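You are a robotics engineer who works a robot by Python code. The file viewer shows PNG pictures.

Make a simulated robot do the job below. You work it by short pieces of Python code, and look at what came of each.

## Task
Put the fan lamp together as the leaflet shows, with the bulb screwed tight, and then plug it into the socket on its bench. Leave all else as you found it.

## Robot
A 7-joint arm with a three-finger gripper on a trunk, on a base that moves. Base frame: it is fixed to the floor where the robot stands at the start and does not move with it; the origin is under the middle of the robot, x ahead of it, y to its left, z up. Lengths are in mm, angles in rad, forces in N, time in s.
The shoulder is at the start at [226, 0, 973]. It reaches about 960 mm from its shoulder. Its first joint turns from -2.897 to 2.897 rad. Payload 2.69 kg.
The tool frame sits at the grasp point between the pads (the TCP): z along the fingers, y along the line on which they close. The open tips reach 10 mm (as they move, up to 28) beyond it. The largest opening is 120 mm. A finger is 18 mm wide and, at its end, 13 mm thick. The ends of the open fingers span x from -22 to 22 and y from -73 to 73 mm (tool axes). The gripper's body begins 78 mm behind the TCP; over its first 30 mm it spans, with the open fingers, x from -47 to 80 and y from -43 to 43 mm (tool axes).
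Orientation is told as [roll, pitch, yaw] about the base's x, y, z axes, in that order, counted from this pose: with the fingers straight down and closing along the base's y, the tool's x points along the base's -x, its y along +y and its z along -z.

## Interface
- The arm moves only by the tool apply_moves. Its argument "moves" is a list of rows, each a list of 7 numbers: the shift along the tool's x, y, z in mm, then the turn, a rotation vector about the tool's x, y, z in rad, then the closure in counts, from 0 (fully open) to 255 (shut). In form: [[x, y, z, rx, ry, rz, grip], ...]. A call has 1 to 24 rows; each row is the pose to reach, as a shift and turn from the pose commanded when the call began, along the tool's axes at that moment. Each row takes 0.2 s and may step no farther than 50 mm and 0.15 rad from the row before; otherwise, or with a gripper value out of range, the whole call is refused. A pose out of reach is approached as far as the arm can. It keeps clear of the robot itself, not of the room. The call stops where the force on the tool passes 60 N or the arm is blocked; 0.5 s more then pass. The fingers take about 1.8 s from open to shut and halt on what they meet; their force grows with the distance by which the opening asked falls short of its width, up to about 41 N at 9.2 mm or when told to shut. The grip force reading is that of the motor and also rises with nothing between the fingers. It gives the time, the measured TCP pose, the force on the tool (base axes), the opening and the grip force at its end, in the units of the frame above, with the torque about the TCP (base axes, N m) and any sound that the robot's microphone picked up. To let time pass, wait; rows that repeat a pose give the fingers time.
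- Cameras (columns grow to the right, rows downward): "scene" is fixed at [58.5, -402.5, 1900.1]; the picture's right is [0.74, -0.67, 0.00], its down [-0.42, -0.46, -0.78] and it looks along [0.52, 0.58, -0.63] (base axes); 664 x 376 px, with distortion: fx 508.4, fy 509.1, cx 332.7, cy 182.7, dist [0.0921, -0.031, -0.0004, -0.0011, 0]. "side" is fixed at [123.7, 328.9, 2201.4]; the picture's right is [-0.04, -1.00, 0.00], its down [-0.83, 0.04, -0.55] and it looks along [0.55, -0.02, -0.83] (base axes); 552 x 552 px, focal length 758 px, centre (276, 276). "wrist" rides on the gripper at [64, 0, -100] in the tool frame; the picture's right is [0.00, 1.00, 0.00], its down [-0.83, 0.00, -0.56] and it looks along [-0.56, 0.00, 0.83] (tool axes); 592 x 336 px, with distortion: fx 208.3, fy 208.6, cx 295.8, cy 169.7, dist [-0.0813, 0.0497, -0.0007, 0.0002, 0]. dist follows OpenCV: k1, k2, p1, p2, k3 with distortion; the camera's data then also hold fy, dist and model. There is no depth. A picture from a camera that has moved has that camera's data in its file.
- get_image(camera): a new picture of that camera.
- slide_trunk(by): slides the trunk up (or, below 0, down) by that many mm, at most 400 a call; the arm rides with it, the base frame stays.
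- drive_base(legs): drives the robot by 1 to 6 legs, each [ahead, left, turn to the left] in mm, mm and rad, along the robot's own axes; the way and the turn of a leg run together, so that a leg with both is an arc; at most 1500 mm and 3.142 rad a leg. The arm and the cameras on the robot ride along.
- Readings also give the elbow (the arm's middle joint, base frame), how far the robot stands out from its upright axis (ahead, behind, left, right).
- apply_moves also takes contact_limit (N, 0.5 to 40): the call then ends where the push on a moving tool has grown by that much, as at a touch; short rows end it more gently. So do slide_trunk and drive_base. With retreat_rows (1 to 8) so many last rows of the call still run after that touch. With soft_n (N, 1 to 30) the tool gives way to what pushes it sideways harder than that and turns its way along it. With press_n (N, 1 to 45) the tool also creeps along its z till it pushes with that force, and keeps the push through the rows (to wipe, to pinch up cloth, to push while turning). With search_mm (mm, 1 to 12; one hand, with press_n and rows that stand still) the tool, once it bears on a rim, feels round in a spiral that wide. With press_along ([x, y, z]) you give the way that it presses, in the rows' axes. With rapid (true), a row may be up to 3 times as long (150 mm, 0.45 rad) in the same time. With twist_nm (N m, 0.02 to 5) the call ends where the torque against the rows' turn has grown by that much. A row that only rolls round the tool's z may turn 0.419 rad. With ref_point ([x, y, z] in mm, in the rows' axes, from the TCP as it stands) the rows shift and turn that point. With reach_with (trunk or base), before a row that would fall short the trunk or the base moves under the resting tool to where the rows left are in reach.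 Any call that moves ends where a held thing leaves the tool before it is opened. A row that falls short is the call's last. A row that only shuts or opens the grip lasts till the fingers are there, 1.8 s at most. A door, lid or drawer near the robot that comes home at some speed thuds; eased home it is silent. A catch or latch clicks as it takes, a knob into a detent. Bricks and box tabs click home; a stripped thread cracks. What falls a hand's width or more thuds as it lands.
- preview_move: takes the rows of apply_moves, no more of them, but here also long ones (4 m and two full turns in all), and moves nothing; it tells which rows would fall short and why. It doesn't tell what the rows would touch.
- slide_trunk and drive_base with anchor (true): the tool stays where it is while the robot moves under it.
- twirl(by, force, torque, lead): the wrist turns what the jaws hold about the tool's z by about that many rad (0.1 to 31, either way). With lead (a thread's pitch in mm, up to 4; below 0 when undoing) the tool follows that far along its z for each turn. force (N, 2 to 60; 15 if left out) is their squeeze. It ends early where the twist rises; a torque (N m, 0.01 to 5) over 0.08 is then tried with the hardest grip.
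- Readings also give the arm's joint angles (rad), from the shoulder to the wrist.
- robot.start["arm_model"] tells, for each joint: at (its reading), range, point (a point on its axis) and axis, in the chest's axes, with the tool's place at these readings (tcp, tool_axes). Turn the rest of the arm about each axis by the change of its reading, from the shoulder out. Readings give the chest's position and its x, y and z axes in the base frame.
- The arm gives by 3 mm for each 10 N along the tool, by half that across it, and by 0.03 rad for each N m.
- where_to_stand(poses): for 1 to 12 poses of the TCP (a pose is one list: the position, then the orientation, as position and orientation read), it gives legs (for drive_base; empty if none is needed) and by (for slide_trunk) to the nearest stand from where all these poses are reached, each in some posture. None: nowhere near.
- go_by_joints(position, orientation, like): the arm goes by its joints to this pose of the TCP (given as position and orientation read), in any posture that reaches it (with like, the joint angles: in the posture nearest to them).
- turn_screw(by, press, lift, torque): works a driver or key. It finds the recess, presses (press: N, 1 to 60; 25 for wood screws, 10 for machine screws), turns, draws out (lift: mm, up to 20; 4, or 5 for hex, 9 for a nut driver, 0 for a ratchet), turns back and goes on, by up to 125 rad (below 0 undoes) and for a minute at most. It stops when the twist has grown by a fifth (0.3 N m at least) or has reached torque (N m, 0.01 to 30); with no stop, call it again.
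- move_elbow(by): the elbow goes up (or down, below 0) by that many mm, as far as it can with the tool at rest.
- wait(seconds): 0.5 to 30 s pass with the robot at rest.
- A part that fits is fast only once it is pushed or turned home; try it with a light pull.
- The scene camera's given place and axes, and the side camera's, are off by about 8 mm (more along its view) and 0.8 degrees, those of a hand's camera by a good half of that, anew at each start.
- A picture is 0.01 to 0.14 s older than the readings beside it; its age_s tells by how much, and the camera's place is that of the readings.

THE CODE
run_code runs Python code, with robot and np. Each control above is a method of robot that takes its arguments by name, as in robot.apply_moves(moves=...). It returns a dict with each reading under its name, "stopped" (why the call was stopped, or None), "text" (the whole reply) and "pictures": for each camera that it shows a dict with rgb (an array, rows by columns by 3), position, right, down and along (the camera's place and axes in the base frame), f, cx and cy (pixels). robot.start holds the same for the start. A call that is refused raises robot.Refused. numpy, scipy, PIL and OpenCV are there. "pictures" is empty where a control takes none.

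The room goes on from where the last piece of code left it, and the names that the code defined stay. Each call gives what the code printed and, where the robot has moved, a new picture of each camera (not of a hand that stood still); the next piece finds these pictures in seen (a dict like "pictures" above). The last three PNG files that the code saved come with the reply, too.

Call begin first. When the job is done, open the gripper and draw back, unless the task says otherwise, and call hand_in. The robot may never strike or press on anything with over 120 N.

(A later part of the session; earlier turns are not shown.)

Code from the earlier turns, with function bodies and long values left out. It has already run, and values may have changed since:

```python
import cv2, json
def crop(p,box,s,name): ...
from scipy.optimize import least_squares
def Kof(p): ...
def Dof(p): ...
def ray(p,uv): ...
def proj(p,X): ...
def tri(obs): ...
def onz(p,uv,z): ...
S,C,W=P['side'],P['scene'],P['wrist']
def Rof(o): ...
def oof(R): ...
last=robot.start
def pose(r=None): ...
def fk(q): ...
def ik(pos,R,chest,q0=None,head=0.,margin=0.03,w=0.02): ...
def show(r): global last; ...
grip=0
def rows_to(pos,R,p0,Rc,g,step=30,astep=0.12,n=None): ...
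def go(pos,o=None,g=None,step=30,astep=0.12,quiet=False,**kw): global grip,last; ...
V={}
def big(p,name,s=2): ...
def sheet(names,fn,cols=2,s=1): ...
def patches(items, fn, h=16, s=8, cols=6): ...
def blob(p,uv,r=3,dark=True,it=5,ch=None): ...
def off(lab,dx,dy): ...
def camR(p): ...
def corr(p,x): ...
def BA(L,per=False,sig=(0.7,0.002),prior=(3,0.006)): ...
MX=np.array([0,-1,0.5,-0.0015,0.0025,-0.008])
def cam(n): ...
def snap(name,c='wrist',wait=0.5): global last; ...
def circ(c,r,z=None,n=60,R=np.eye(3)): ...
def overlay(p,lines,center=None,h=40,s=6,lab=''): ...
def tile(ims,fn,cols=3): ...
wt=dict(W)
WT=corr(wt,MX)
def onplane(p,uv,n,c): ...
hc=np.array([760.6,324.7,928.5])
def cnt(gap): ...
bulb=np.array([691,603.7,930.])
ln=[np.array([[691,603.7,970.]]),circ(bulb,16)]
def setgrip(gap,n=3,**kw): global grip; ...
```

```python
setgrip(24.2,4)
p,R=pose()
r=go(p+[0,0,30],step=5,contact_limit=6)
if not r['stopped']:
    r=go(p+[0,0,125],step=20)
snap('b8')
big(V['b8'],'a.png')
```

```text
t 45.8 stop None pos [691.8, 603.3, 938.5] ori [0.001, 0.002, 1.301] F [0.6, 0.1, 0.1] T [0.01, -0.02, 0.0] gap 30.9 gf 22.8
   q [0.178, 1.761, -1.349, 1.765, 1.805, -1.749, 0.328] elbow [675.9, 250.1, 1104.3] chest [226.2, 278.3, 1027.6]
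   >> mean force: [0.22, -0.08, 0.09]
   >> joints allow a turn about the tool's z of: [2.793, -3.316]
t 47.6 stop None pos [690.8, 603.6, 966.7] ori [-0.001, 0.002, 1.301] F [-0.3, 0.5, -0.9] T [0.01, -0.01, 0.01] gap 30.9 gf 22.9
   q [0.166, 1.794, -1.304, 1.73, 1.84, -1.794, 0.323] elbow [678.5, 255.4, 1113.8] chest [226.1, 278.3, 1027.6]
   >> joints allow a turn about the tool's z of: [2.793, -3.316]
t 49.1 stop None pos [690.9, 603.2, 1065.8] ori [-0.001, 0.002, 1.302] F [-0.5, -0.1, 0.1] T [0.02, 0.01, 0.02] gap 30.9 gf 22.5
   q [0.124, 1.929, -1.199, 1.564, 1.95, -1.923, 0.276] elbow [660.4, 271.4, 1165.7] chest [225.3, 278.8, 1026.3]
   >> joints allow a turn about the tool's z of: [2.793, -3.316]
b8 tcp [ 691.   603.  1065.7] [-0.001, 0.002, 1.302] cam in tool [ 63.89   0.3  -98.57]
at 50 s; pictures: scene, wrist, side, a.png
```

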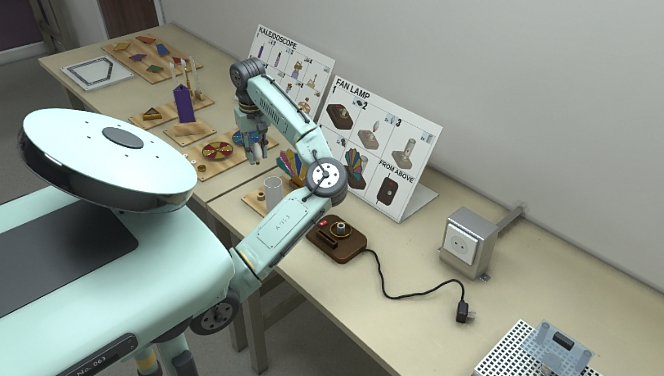

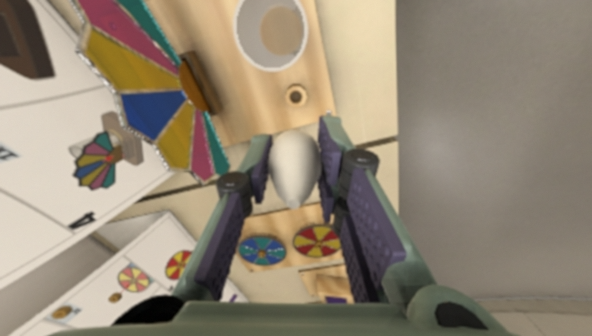

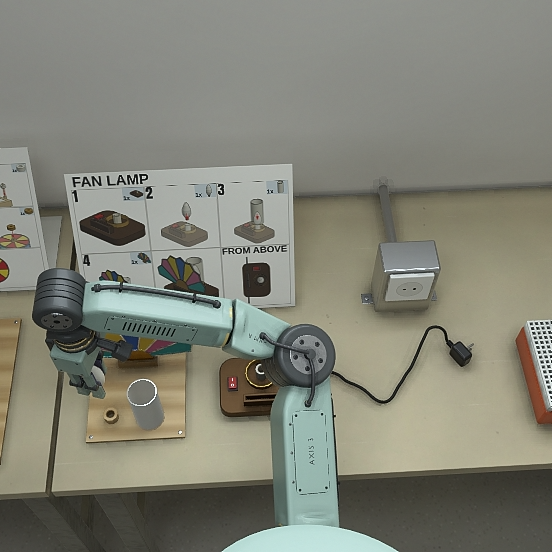

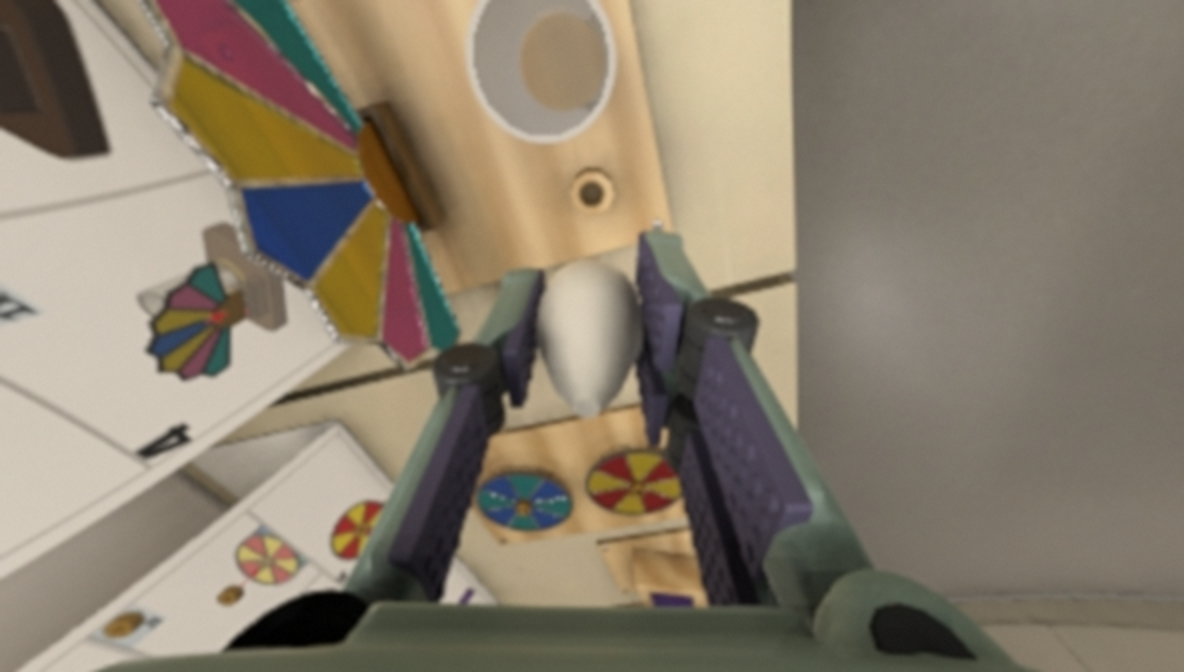

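```python
u=blob(V['b8'],(296,97),r=7);print('cup hole',u,onz(cam('b8'),u,906))
go([700,420,1066],[0,0,1.3],quiet=True)
r=go([760.6,324.7,1066],[0,0,1.3]);snap('h1')
u1=blob(V['h1'],proj(cam('h1'),hc)[0],r=7);print(u1,onz(cam('h1'),u1,928.5))
r=go([760.6,324.7,1010],[0,0,1.3]);snap('h2')
u2=blob(V['h2'],proj(cam('h2'),hc)[0],r=8);print(u2,onz(cam('h2'),u2,928.5))
ln=[circ(hc,11.5),circ(hc,7),circ(hc,30,912)]
tile([overlay(cam(k),ln,h=60,s=5,lab=k) for k in('h1','h2')],'a.png')
snap('s','side',0);snap('c','scene',0)
tile([overlay(V[k],[np.array([hc+[0,0,40]])],h=50,s=6,lab=k) for k in('s','c')],'b.png')
```

```text
cup hole [295.15  96.94] [691.89 604.42 906.  ]
t 53.1 stop None pos [761.1, 322.3, 1065.6] ori [0.002, -0.001, 1.301] F [1.0, -0.3, -0.4] T [-0.02, 0.0, -0.01] gap 30.9 gf 22.7
   q [0.853, 1.916, -1.131, 1.747, 2.018, -1.913, -0.248] elbow [569.2, 48.9, 1165.8] chest [225.2, 278.3, 1029.2]
   >> joints allow a turn about the tool's z of: [3.316, -2.793]
h1 tcp [ 760.8  322.1 1065.9] [0.002, -0.001, 1.301] cam in tool [ 64.57  -1.19 -97.87]
[296.44 102.25] [760.83 323.59 928.5 ]
t 54.3 stop None pos [760.9, 325.4, 1005.8] ori [0.002, -0.001, 1.301] F [0.8, 0.7, 0.4] T [0.0, 0.03, -0.05] gap 30.9 gf 23.0
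   q [0.873, 1.843, -1.203, 1.854, 1.95, -1.833, -0.216] elbow [570.2, 36.7, 1136.4] chest [225.8, 277.2, 1028.0]
   >> joints allow a turn about the tool's z of: [3.316, -2.793]
h2 tcp [ 762.3  326.4 1008. ] [0.002, -0.001, 1.301] cam in tool [ 66.63  -1.24 -97.47]
[295.45 117.7 ] [762.1  322.56 928.5 ]
at 55 s; pictures: scene, wrist, side, a.png, b.png
```

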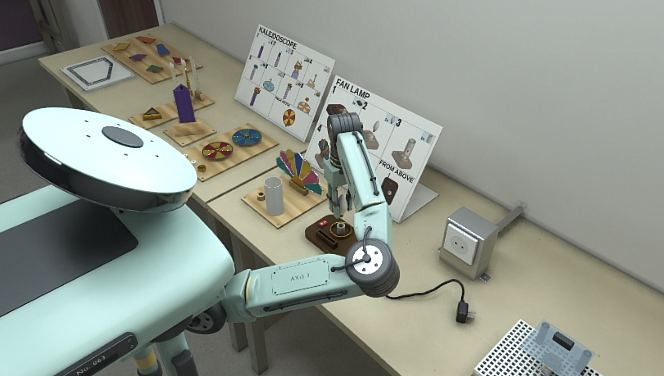

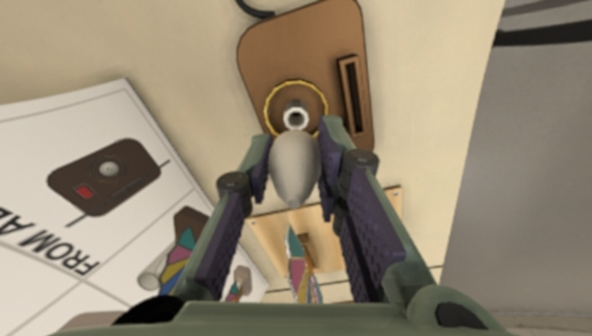

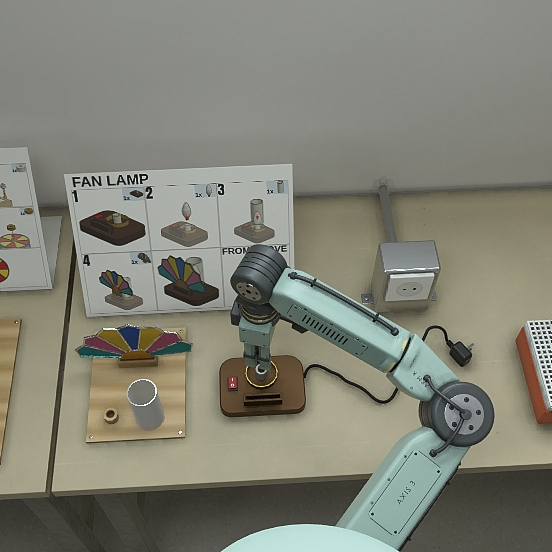

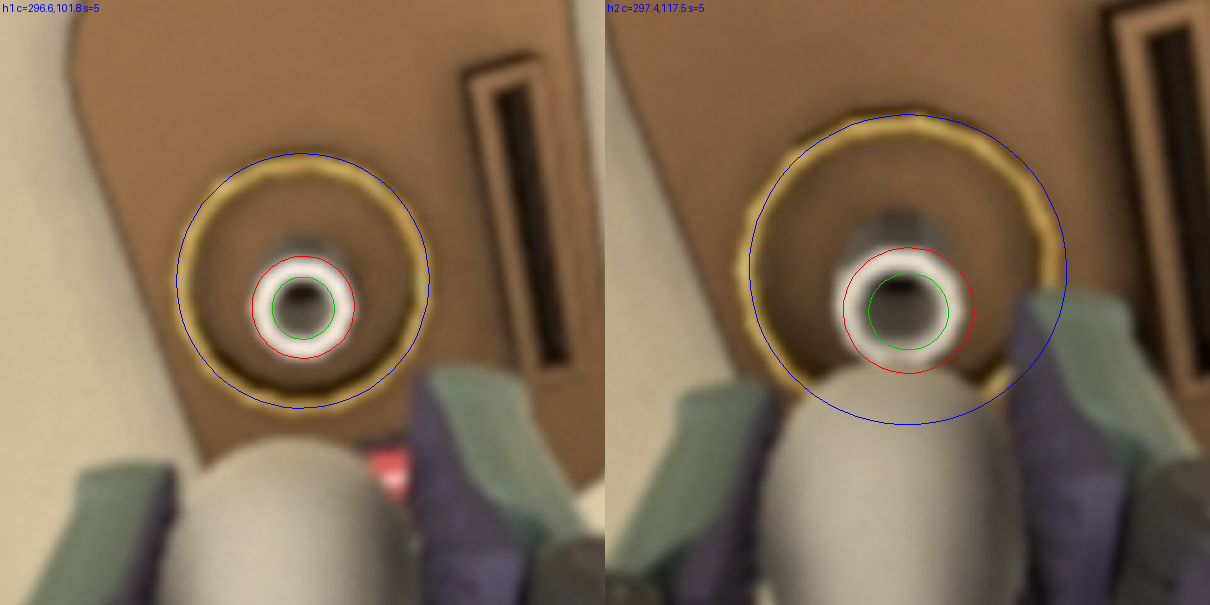

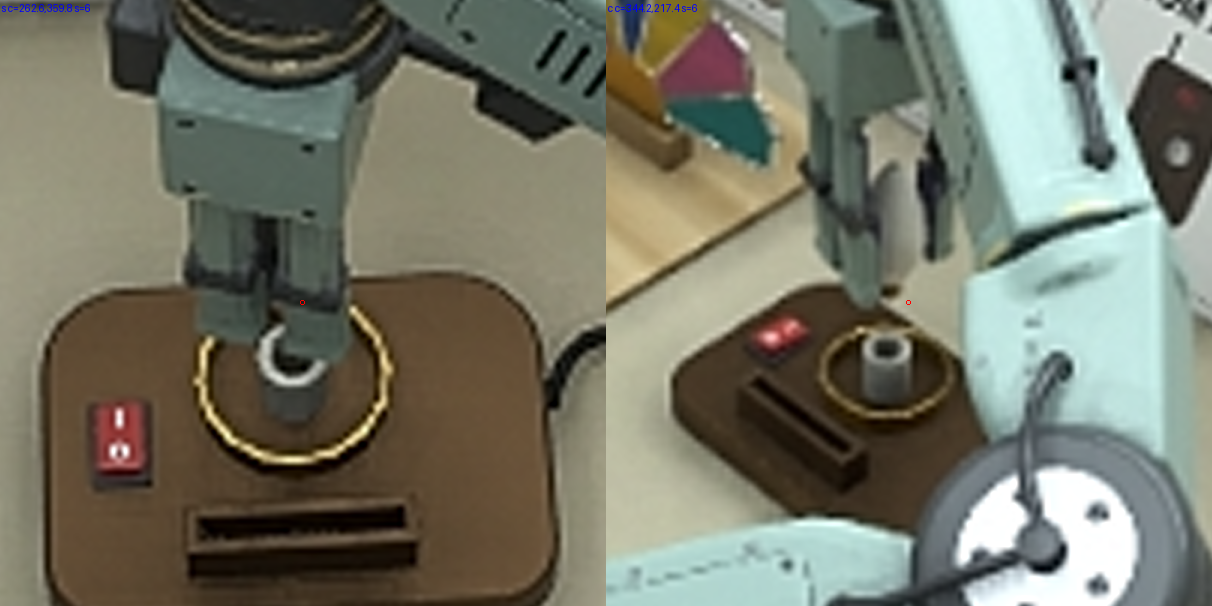

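```python
def fitring(p,c,r,z,dark=False,span=3.0,mask=None,it=3,ch=(1,1,1),edge=0):
    # fit a horizontal circle (in p's frame, plane z) to a bright ridge (edge=0) or an edge (edge=+1 brighter outward)
    g=(p['rgb'].astype(np.float32)@np.array(ch,np.float32))
    c=np.array(c[:2],float);t=np.linspace(0,2*np.pi,48,endpoint=False)
    if mask is not None: t=t[mask(t)]
    for _ in range(it):
        rs=np.linspace(r-span,r+span,41);pts=[]
        for a in t:
            X=np.c_[c[0]+rs*np.cos(a),c[1]+rs*np.sin(a),rs*0+z];u=proj(p,X).astype(np.float32)
            v=cv2.remap(g,u[:,0:1],u[:,1:2],cv2.INTER_CUBIC)[:,0]
            if edge: v=np.gradient(v)*edge
            elif dark: v=-v
            w=np.clip(v-(0.6*v.max()+0.4*v.min()),0,None);rr=(w*rs).sum()/w.sum()
            pts.append([c[0]+rr*np.cos(a),c[1]+rr*np.sin(a)])
        pts=np.array(pts)
        s=least_squares(lambda x:np.hypot(*(pts-x[:2]).T)-x[2],[*c,r],loss='soft_l1',f_scale=0.3)
        c,r=s.x[:2],s.x[2]
    return np.r_[c,r,np.sqrt(np.mean(s.fun**2))]
def wtool(n):
    q=dict(WT);q['rgb']=V[n]['rgb'];return q
for n,z0,r0 in(('b8',906,9.5),('h1',928.5,9.3),('h2',928.5,9.3)):
    d=V[n]['tcp'][2]-z0
    print(n,d,fitring(wtool(n),(0,0),r0,d,span=4))
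for n in('h1','h2'):
    d=V[n]['tcp'][2]-914
    print(n,'ring',fitring(wtool(n),(0,0),29,d,span=4,mask=lambda t:np.cos(t)>-0.3))
```

```text
b8 159.70000000000005 [-3.18 -0.64 11.12  0.34]
h1 137.4000000000001 [-3.81  0.92  9.06  0.11]
h2 79.5 [-1.15 -0.07  9.19  0.15]
h1 ring [-4.14  0.87 29.13  0.2 ]
h2 ring [-1.68  0.09 29.31  0.46]
at 55 s; pictures: none, as the robot has not moved
```

```python
def rel(dw=(0,0,0),rv=(0,0,0),n=None,step=20,astep=0.12,g=None,tool=False,hold=0,**kw):
    global grip
    if g is not None: grip=g
    p0,Rc=pose();d=np.array(dw,float);rv=np.array(rv,float)
    if not tool: d=Rc.T@d;rv=Rc.T@rv
    n=n or max(1,int(np.ceil(max(np.linalg.norm(d)/step,np.linalg.norm(rv)/astep))))
    rows=[[*map(float,d*i/n),*map(float,rv*i/n),int(grip)] for i in range(1,n+1)]
    return show(robot.apply_moves(moves=rows+[rows[-1]]*hold,**kw))
rel([0.5,0.3,22],tool=True,step=5,contact_limit=3)
snap('h3');snap('c','scene',0)
r=rel([0,0,24],tool=True,n=20,contact_limit=3)
snap('h4');snap('c2','scene',0)
tile([overlay(V[k],[np.array([hc+[0,0,20]])],h=30,s=10,lab=k) for k in('c','c2')],'b.png')
tile([overlay(cam(k),ln,h=60,s=5,lab=k) for k in('h3','h4')],'a.png')
```

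```text
t 56.2 stop None pos [761.2, 325.0, 986.6] ori [0.002, -0.001, 1.301] F [-0.3, -0.7, 0.0] T [-0.01, 0.0, -0.01] gap 30.9 gf 22.8
   q [0.885, 1.82, -1.236, 1.888, 1.925, -1.798, -0.215] elbow [570.4, 33.1, 1130.5] chest [226.3, 278.5, 1030.2]
   >> joints allow a turn about the tool's z of: [3.316, -2.793]
h3 tcp [761.  325.1 986.9] [0.002, -0.001, 1.301] cam in tool [  64.55   -0.87 -100.27]
t 60.3 stop stopped in row 15: the force on the tool changed by as much as was asked; the commanded pose now lies on the row's line, as far along as the tool got pos [761.4, 324.4, 970.9] ori [0.003, -0.004, 1.302] F [0.5, 3.4, 0.6] T [0.12, 0.01, 0.03] gap 30.9 gf 23.1
   q [0.89, 1.794, -1.257, 1.913, 1.897, -1.78, -0.206] elbow [569.1, 30.1, 1118.4] chest [226.2, 278.6, 1030.2]
   >> joints allow a turn about the tool's z of: [3.316, -2.793]
   >> stopped in row 15: the force on the tool changed by as much as was asked; the commanded pose now lies on the row's line, as far along as the tool got
h4 tcp [760.8 324.8 971.4] [0.004, -0.004, 1.302] cam in tool [ 65.    -0.92 -99.47]
at 61 s; pictures: scene, wrist, side, b.png, a.png
```

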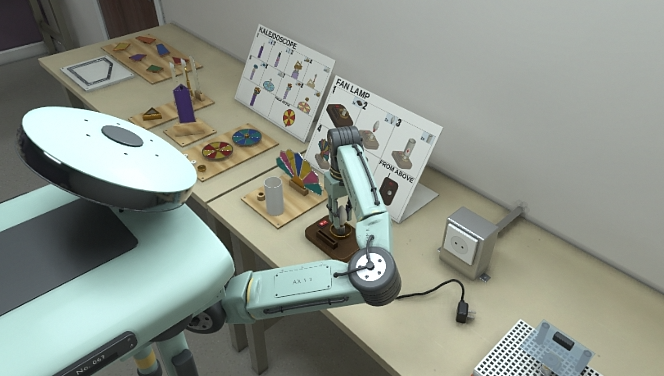

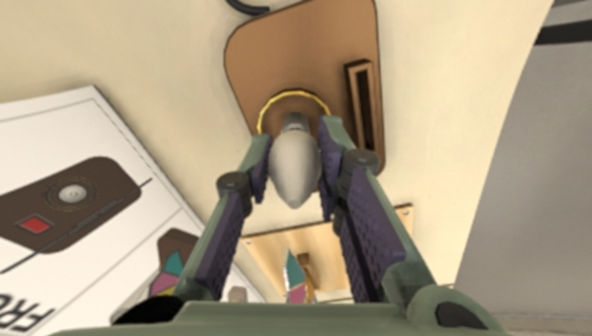

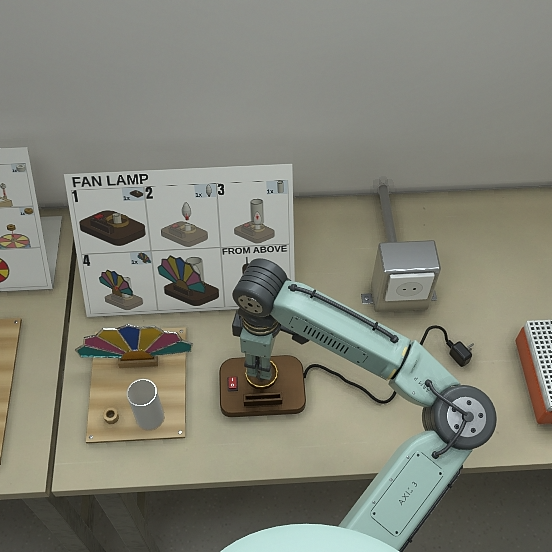

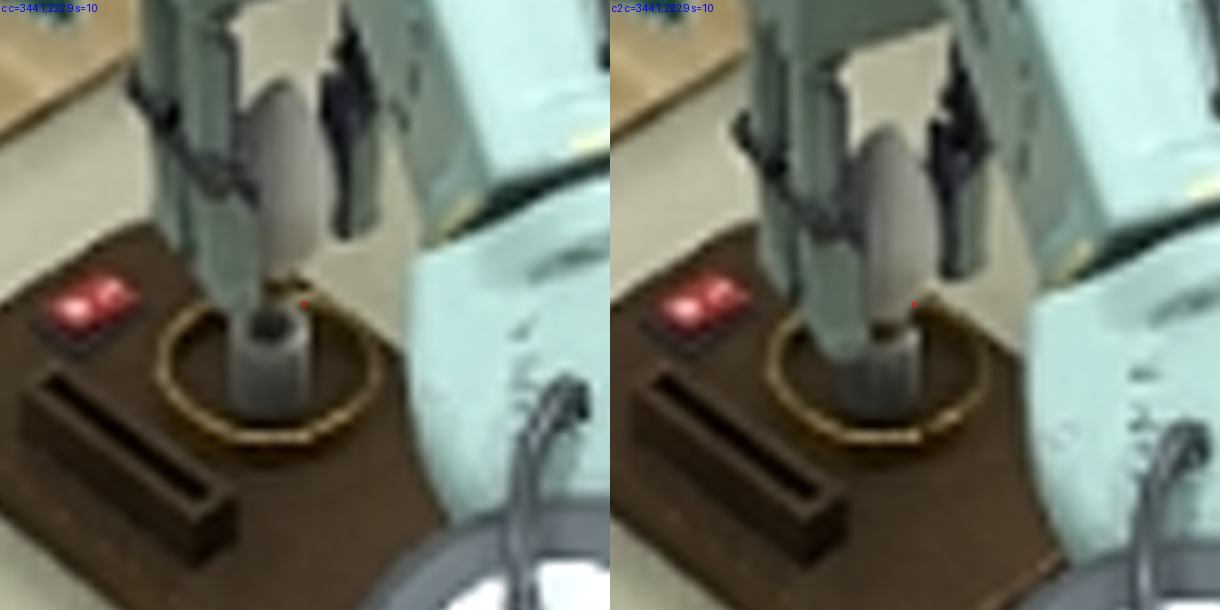

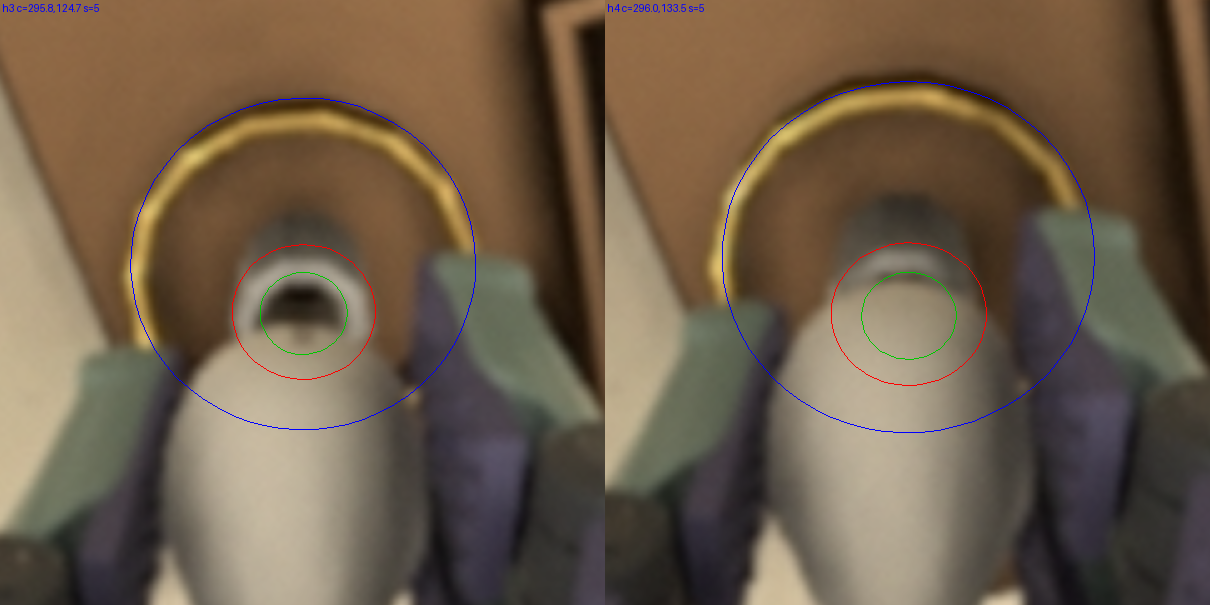

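```python
def force(s=0.6):
    global last
    last=robot.wait(seconds=s);print('mean F',last['force'],'T',last['ft_torque'],'pos',last['position'],last['orientation']);return np.array(last['force'])
force()
rel([0,0.8,0],n=1,hold=1);force()
r=rel([0,0,-8],n=12,contact_limit=3);force()
```

```text
mean F [-0.4, 3.5, 0.2] T [0.1, -0.01, 0.01] pos [760.8, 324.8, 971.4] [0.004, -0.004, 1.302]
t 62.0 stop None pos [760.8, 324.9, 971.4] ori [0.003, -0.004, 1.302] F [-0.1, 3.8, -0.4] T [0.12, 0.02, -0.02] gap 30.9 gf 23.1
   q [0.899, 1.819, -1.274, 1.913, 1.915, -1.754, -0.216] elbow [565.7, 28.0, 1130.2] chest [225.0, 278.7, 1030.9]
   >> joints allow a turn about the tool's z of: [3.316, -2.793]
mean F [-1.1, 4.3, -0.5] T [0.08, 0.03, 0.01] pos [760.9, 324.8, 971.4] [0.003, -0.004, 1.302]
t 64.3 stop stopped in row 6: the force on the tool changed by as much as was asked; the commanded pose now lies on the row's line, as far along as the tool got pos [760.4, 325.7, 969.6] ori [0.004, 0.0, 1.3] F [-0.6, 0.0, -0.3] T [0.04, 0.01, -0.02] gap 30.9 gf 23.1
   q [0.897, 1.819, -1.278, 1.915, 1.911, -1.754, -0.213] elbow [565.9, 31.7, 1130.1] chest [225.0, 278.6, 1030.9]
   >> joints allow a turn about the tool's z of: [3.316, -2.793]
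   >> stopped in row 6: the force on the tool changed by as much as was asked; the commanded pose now lies on the row's line, as far along as the tool got
mean F [0.0, 1.3, 0.1] T [0.01, 0.03, 0.02] pos [760.4, 325.7, 969.6] [0.004, 0.0, 1.3]
at 65 s; pictures: scene, wrist, side
```

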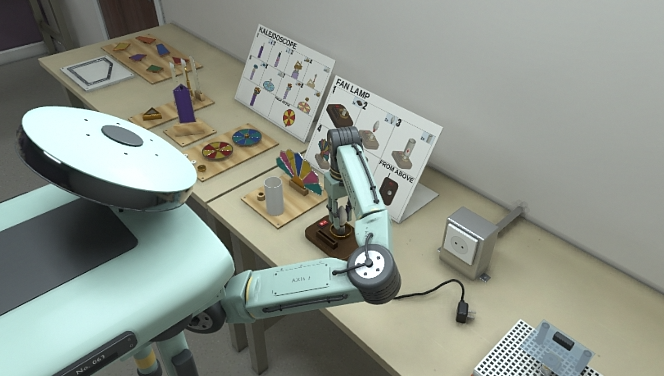

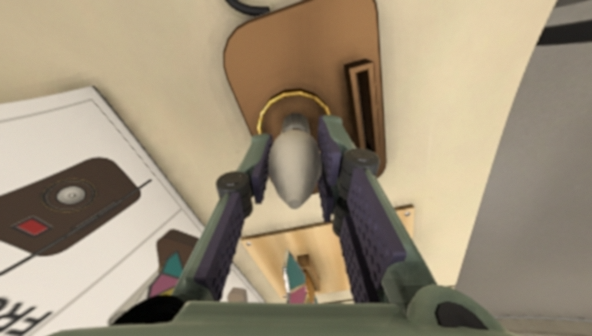

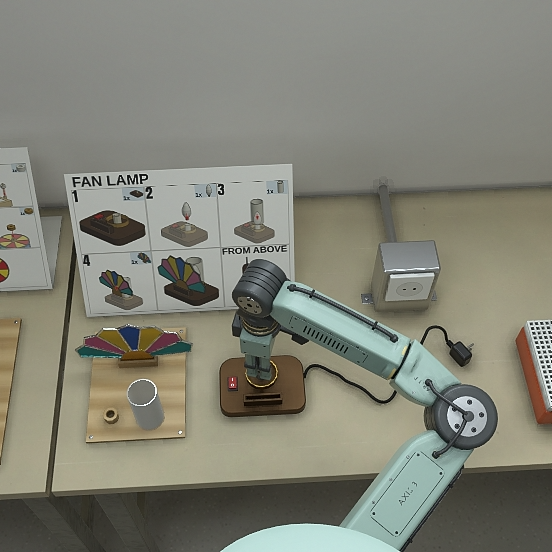

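```python
r=rel([0,0.3,-8],n=12,contact_limit=4);force()
snap('h5');snap('c','scene',0)
tile([overlay(V[k],[np.array([hc+[0,0,20]])],h=30,s=10,lab=k) for k in('c2','c')],'b.png')
```

```text
t 66.2 stop stopped in row 4: the force on the tool changed by as much as was asked; the commanded pose now lies on the row's line, as far along as the tool got pos [760.5, 325.7, 969.6] ori [0.004, 0.0, 1.3] F [-0.7, 1.4, 0.9] T [0.02, 0.0, 0.03] gap 30.9 gf 23.2
   q [0.895, 1.817, -1.278, 1.915, 1.911, -1.754, -0.213] elbow [565.9, 31.7, 1130.1] chest [225.0, 278.6, 1030.9]
   >> joints allow a turn about the tool's z of: [3.316, -2.793]
   >> stopped in row 4: the force on the tool changed by as much as was asked; the commanded pose now lies on the row's line, as far along as the tool got
mean F [-1.9, 2.0, 1.1] T [0.06, 0.05, -0.01] pos [760.6, 325.8, 969.6] [0.006, -0.002, 1.302]
h5 tcp [760.6 325.7 969.7] [0.006, -0.002, 1.302] cam in tool [ 65.97  -0.93 -98.84]
at 67 s; pictures: scene, wrist, side, b.png
```

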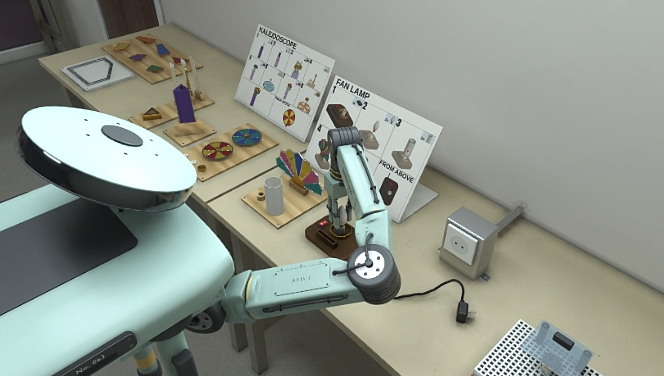

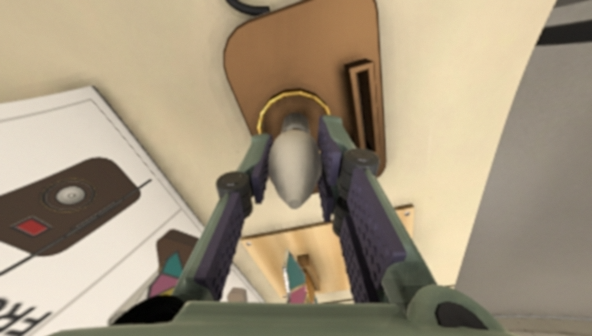

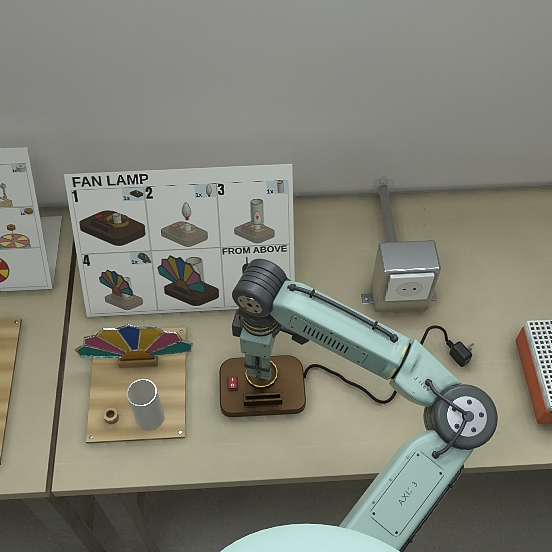

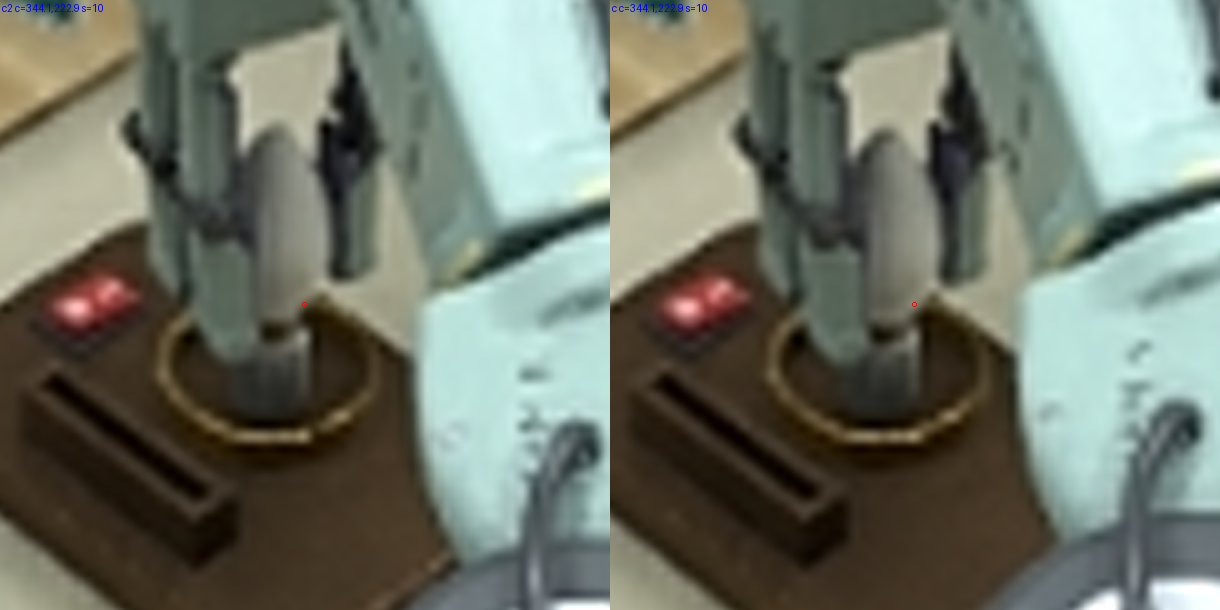

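```python
r=rel([-0.4,0.6,0],n=2,hold=4,press_n=5);force()
r=rel(rv=[0,0,1.0],tool=True,n=10,press_n=5,twist_nm=0.15);force()
```

```text
t 68.6 stop None pos [760.5, 325.8, 969.6] ori [0.003, 0.0, 1.3] F [-0.5, 1.1, 4.4] T [-0.05, 0.06, 0.0] gap 30.9 gf 22.6
   q [0.895, 1.815, -1.278, 1.915, 1.908, -1.756, -0.213] elbow [567.1, 27.8, 1128.3] chest [224.8, 278.5, 1030.9]
   >> mean force: [0.02, 0.56, 5.23]
   >> joints allow a turn about the tool's z of: [3.316, -2.793]
mean F [1.0, 0.4, 3.8] T [-0.03, 0.0, 0.03] pos [760.5, 325.8, 969.6] [0.003, 0.0, 1.3]
t 71.6 stop None pos [760.0, 326.1, 969.3] ori [0.005, -0.002, 0.297] F [-0.9, 2.1, 3.1] T [0.01, 0.01, 0.01] gap 30.9 gf 22.8
   q [0.922, 1.897, -1.33, 1.918, 1.963, -1.672, 0.759] elbow [556.0, 27.7, 1153.7] chest [224.7, 278.6, 1030.9]
   >> joints allow a turn about the tool's z of: [2.269, -3.84]
mean F [-2.4, 2.1, 3.9] T [-0.01, 0.04, 0.02] pos [760.0, 326.1, 969.3] [0.005, -0.002, 0.297]
at 72 s; pictures: scene, wrist, side
```

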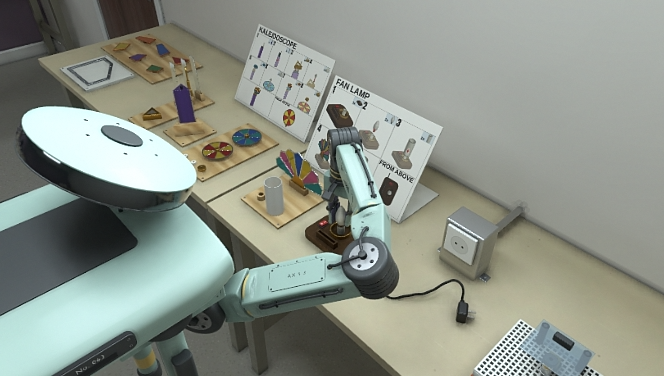

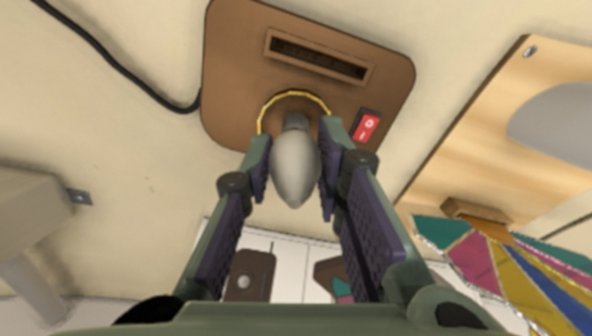

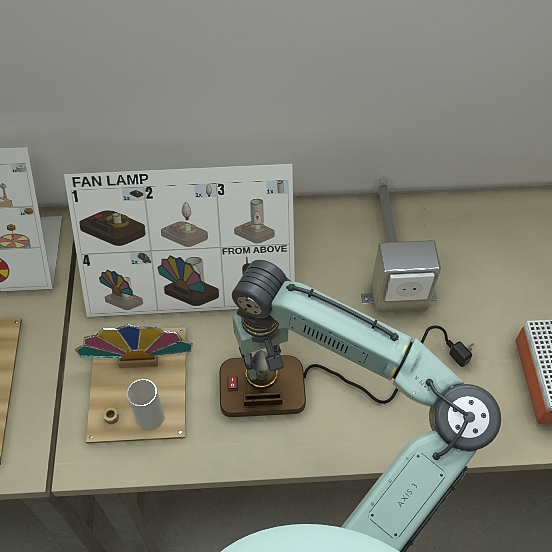

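```python
r=rel([-0.4,0.4,0],n=2,hold=1,press_n=5)
r=rel(rv=[0,0,2.0],tool=True,n=20,press_n=5,twist_nm=0.15);force()
snap('h6');snap('c','scene',0)
tile([overlay(V[k],[np.array([hc+[0,0,20]])],h=30,s=10,lab=k) for k in('c2','c')],'b.png')
```

```text
t 72.9 stop None pos [760.0, 326.1, 969.3] ori [0.003, -0.002, 0.297] F [0.2, 0.3, 4.0] T [0.0, -0.02, 0.03] gap 30.9 gf 22.5
   q [0.922, 1.897, -1.328, 1.92, 1.963, -1.67, 0.763] elbow [556.0, 27.7, 1153.7] chest [224.8, 278.5, 1031.0]
   >> joints allow a turn about the tool's z of: [2.269, -3.84]
t 77.3 stop None pos [759.5, 326.5, 968.6] ori [0.002, 0.001, -1.701] F [-1.3, -0.4, 6.5] T [-0.02, 0.0, -0.04] gap 30.9 gf 22.4
   q [0.965, 2.131, -1.478, 1.923, 2.128, -1.456, 2.655] elbow [524.4, 51.6, 1222.5] chest [224.7, 278.5, 1031.0]
   >> joints allow a turn about the tool's z of: [0.349, -5.76]
mean F [0.3, -0.1, 5.9] T [-0.03, 0.05, 0.01] pos [759.5, 326.5, 968.6] [0.002, 0.001, -1.701]
h6 tcp [759.5 326.5 968.5] [0.002, 0.001, -1.701] cam in tool [ 62.06   1.26 -99.54]
at 78 s; pictures: scene, wrist, side, b.png
```

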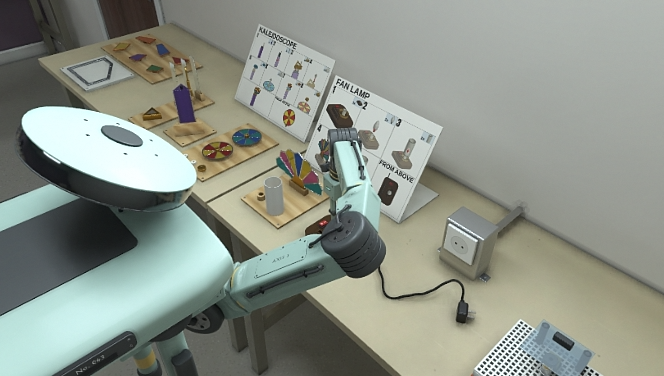

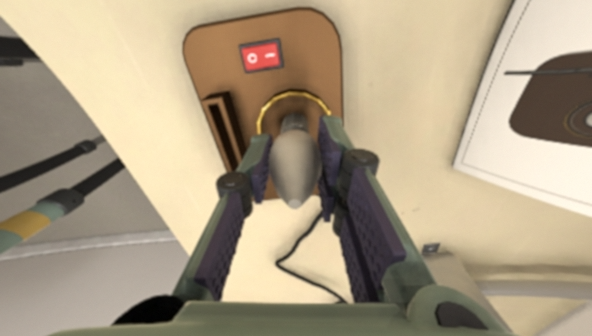

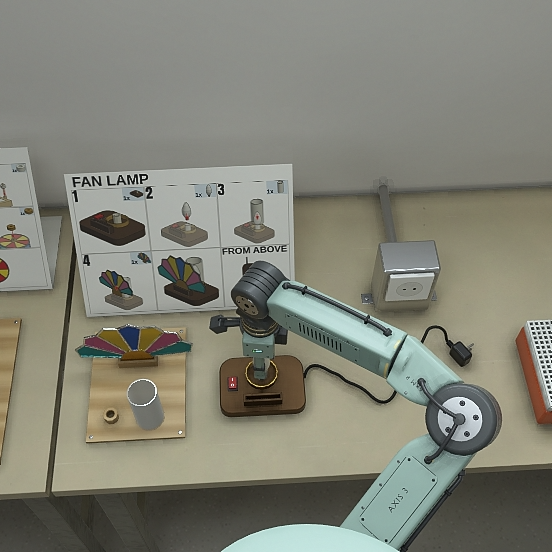

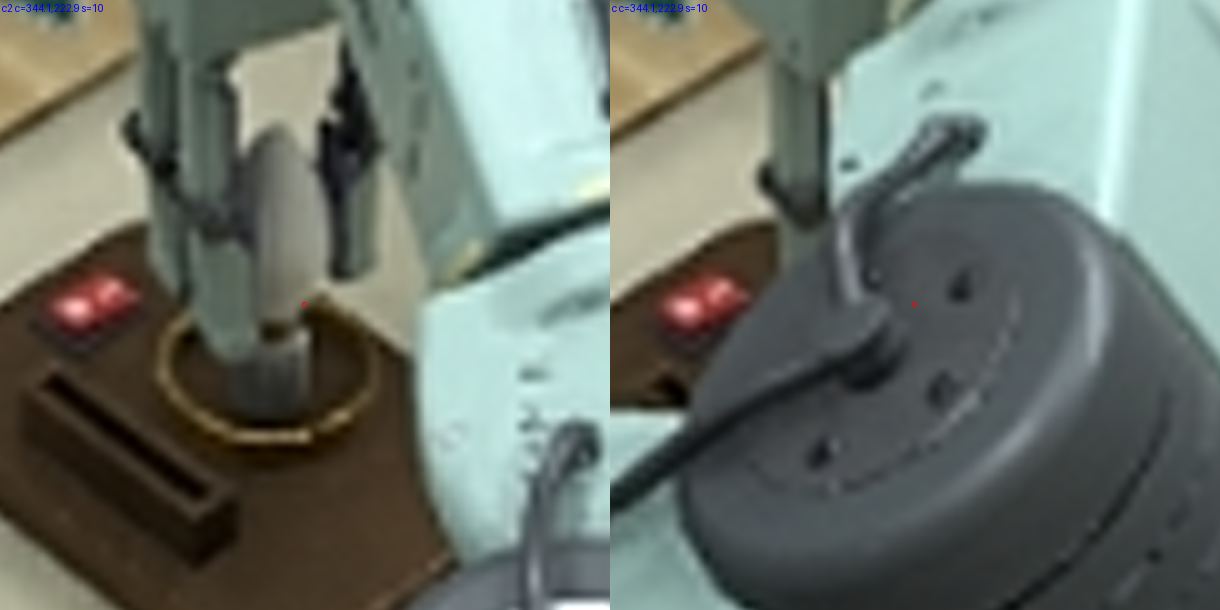

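```python
def brief(r):
    global last
    last=r;print('  t',r['t'],'stop',r['stopped'],'pos',r['position'],'ori',r['orientation'],'F',r['force'],'T',r['ft_torque'],'gap',r['finger_gap'],'gf',r['grasp_force'],'q7',r['joint angles'][6],[l for l in r['text'].split('\n') if 'sound' in l or 'hear' in l or 'mean' in l]);return r
def roll(a,step=0.3,**kw):
    n=int(np.ceil(abs(a)/step));return brief(robot.apply_moves(moves=[[0,0,0,0,0,a*i/n,grip] for i in range(1,n+1)],**kw))
rel([0,0,1.5],n=1,hold=1)
setgrip(42)
snap('h7')
roll(-2.0);snap('h8');roll(-2.0)
snap('h9')
tile([overlay(wtool(k),[np.array([[0,0,0.]])],h=50,s=4,lab=k) for k in('h7','h8','h9')],'a.png')
```

```text
t 78.9 stop None pos [759.6, 326.5, 968.6] ori [0.001, 0.003, -1.701] F [-3.0, 2.6, 4.8] T [-0.01, 0.03, -0.06] gap 30.9 gf 23.0
   q [0.963, 2.112, -1.466, 1.922, 2.114, -1.473, 2.665] elbow [526.9, 48.2, 1220.3] chest [224.8, 278.6, 1031.4]
   >> joints allow a turn about the tool's z of: [0.349, -5.76]
t 81.0 stop None pos [760.7, 326.7, 968.3] ori [0.002, 0.001, -1.701] F [-0.2, 0.1, -0.5] T [0.01, -0.02, -0.02] gap 41.3 gf 0.1
   q [0.96, 2.11, -1.468, 1.923, 2.11, -1.471, 2.667] elbow [529.7, 49.3, 1218.7] chest [225.1, 278.6, 1031.4]
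   >> mean force: [0.04, 0.01, 0.07]
   >> joints allow a turn about the tool's z of: [0.349, -5.76]
h7 tcp [760.6 326.7 968.3] [0.002, 0.003, -1.701] cam in tool [ 63.99   0.63 -99.51]
  t 83.4 stop None pos [760.3, 326.4, 968.2] ori [0.001, 0.0, 0.296] F [0.8, 0.6, 0.5] T [-0.01, 0.02, 0.01] gap 41.3 gf 0.1 q7 0.791 []
h8 tcp [759.3 327.  968.1] [-0.001, 0.0, 0.296] cam in tool [ 62.25  -1.61 -99.5 ]
  t 85.7 stop None pos [761.9, 326.7, 967.3] ori [0.002, -0.004, 2.3] F [-0.6, -0.3, -0.8] T [-0.01, 0.02, 0.03] gap 41.3 gf 0.0 q7 -1.211 []
h9 tcp [761.6 326.8 967.5] [0.001, -0.004, 2.296] cam in tool [ 65.07   0.4  -99.86]
at 86 s; pictures: scene, wrist, side, a.png
```

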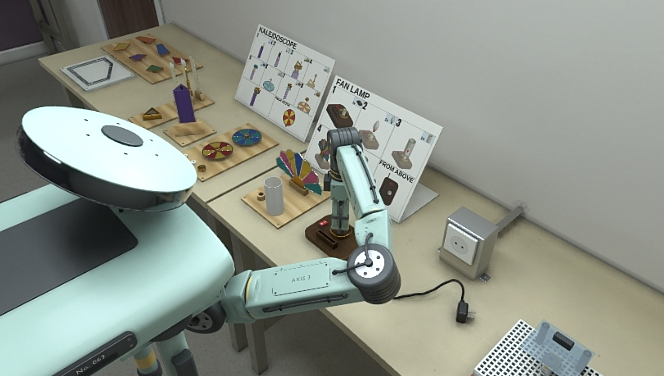

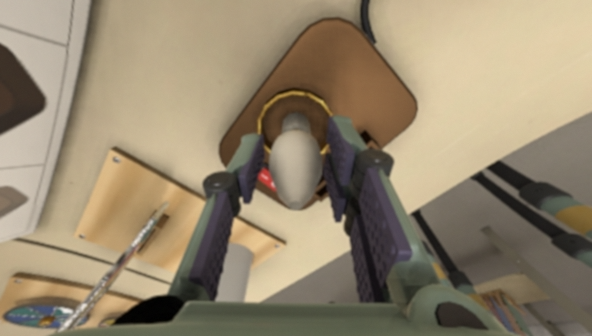

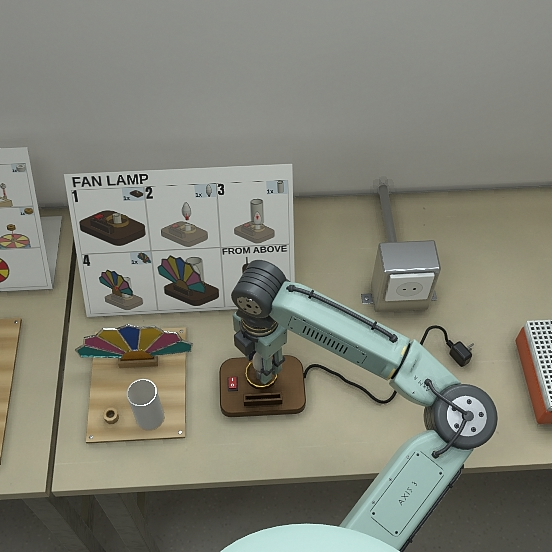

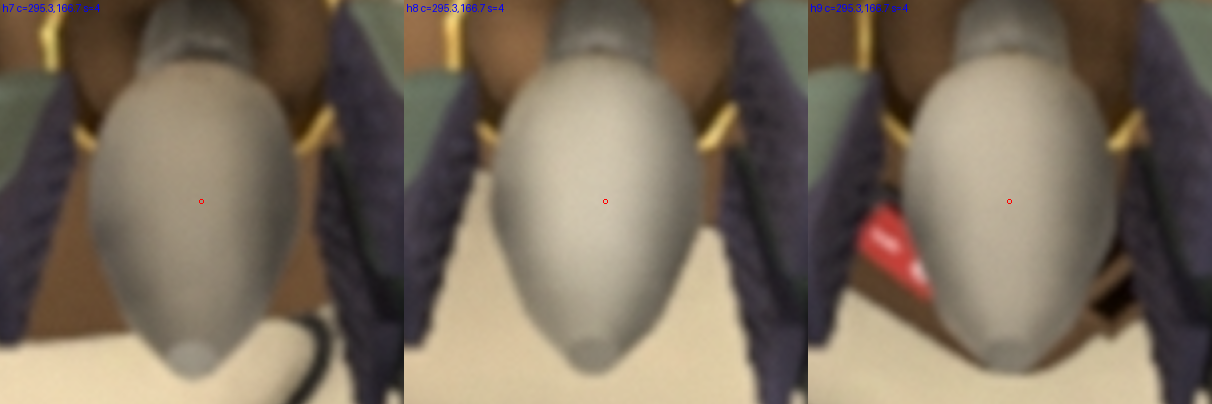

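```python
rel([-0.6,-0.5,0],n=1,hold=1)
setgrip(24.2,3);force()
for i in range(2):
    r=roll(2.0,step=0.1,press_n=5,twist_nm=0.12)
    if r['stopped']: break
force();snap('h10')
```

```text
t 86.6 stop None pos [760.3, 326.2, 967.5] ori [0.001, -0.004, 2.295] F [0.0, -0.1, 0.5] T [-0.01, -0.02, -0.02] gap 41.3 gf 0.1
   q [0.899, 1.82, -1.283, 1.92, 1.911, -1.745, -1.208] elbow [567.9, 26.6, 1129.3] chest [225.0, 278.2, 1031.1]
   >> joints allow a turn about the tool's z of: [4.363, -1.745]
t 87.8 stop None pos [760.7, 326.5, 967.6] ori [0.0, -0.004, 2.295] F [1.4, 0.5, 0.0] T [0.05, 0.02, -0.01] gap 30.9 gf 24.5
   q [0.897, 1.819, -1.283, 1.918, 1.911, -1.745, -1.208] elbow [565.6, 29.3, 1129.6] chest [225.1, 278.3, 1031.1]
   >> mean force: [0.93, 0.44, 0.17]
   >> joints allow a turn about the tool's z of: [4.363, -1.745]
mean F [0.3, 0.1, 0.7] T [-0.04, 0.02, -0.01] pos [760.7, 326.5, 967.6] [0.0, -0.004, 2.295]
  t 92.9 stop None pos [761.1, 324.7, 966.7] ori [0.0, -0.003, 0.296] F [0.3, 1.0, 7.2] T [-0.06, -0.01, 0.02] gap 30.9 gf 23.0 q7 0.724 []
  t 97.3 stop None pos [760.3, 325.5, 965.8] ori [0.001, 0.002, -1.702] F [0.6, 0.0, 4.7] T [-0.01, 0.08, 0.03] gap 30.9 gf 23.3 q7 2.627 []
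mean F [0.6, -0.4, 5.4] T [0.0, 0.04, 0.03] pos [760.3, 325.5, 965.8] [0.001, 0.002, -1.702]
h10 tcp [760.3 325.5 965.8] [0.001, 0.002, -1.702] cam in tool [ 63.98   0.36 -99.27]
at 98 s; pictures: scene, wrist, side
```

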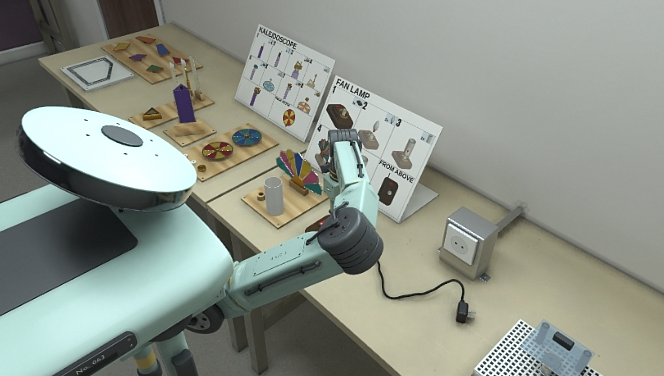

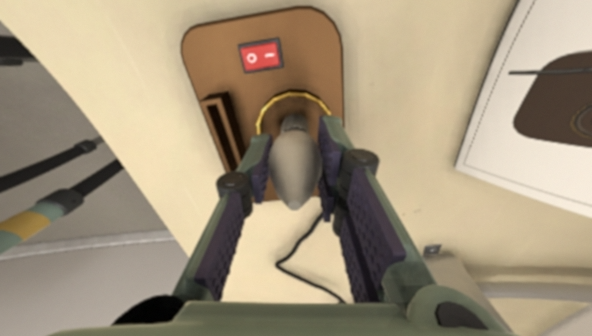

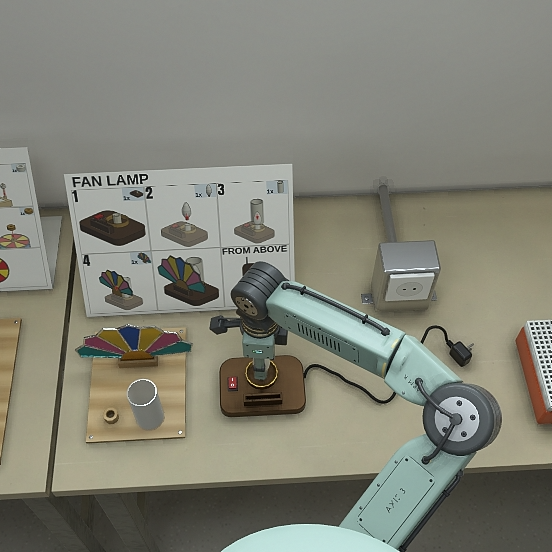

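```python
def stroke(tw=0.12):
    global grip
    brief(robot.apply_moves(moves=[[0,0,-1.5,0,0,0,grip]]*2))
    grip=cnt(42);brief(robot.apply_moves(moves=[[0,0,0,0,0,0,grip]]*2))
    roll(-2.0);roll(-2.0)
    grip=cnt(24.2);brief(robot.apply_moves(moves=[[0,0,0,0,0,0,grip]]*3))
    for i in range(2):
        r=roll(2.0,step=0.1,press_n=5,twist_nm=tw)
        if r['stopped']: break
    force()
    return r
r=stroke();snap('h11')
```

```text
t 98.8 stop None pos [760.4, 325.5, 965.8] ori [0.001, 0.002, -1.702] F [0.1, -0.1, 2.4] T [0.03, 0.0, 0.02] gap 30.9 gf 22.9 q7 2.653 []
  t 99.6 stop None pos [760.2, 326.7, 965.0] ori [0.001, 0.002, -1.702] F [-0.1, 0.1, -0.2] T [0.0, -0.02, 0.02] gap 42.3 gf 0.2 q7 2.655 ['mean force: [0.13, -0.05, 0.77]']
  t 101.5 stop None pos [759.9, 326.1, 964.8] ori [0.004, -0.002, 0.302] F [-0.6, 0.2, -0.1] T [-0.01, -0.01, -0.01] gap 42.3 gf 0.1 q7 0.794 []
  t 103.3 stop None pos [759.6, 326.0, 965.1] ori [0.001, -0.001, 2.297] F [0.5, 0.4, 0.7] T [-0.02, -0.02, -0.03] gap 42.3 gf 0.1 q7 -1.203 []
  t 104.4 stop None pos [761.2, 325.8, 964.1] ori [-0.008, 0.0, 2.299] F [2.0, 2.2, 0.2] T [0.11, -0.14, 0.02] gap 30.3 gf 23.1 q7 -1.203 ['mean force: [1.47, 1.27, 0.12]']
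  t 108.8 stop None pos [759.3, 324.7, 964.4] ori [-0.001, -0.005, 0.299] F [0.1, 0.0, 5.5] T [-0.03, 0.03, 0.03] gap 30.3 gf 23.4 q7 0.738 []
  t 113.3 stop None pos [760.9, 326.8, 963.4] ori [0.001, 0.005, -1.703] F [2.4, 2.5, 5.3] T [-0.04, 0.04, 0.0] gap 30.3 gf 23.1 q7 2.627 []
mean F [1.8, 1.5, 4.4] T [0.01, -0.01, 0.03] pos [760.9, 326.8, 963.4] [0.002, 0.006, -1.706]
h11 tcp [760.9 326.8 963.4] [0.002, 0.006, -1.706] cam in tool [ 62.33  -0.73 -98.53]
at 114 s; pictures: scene, wrist, side
```

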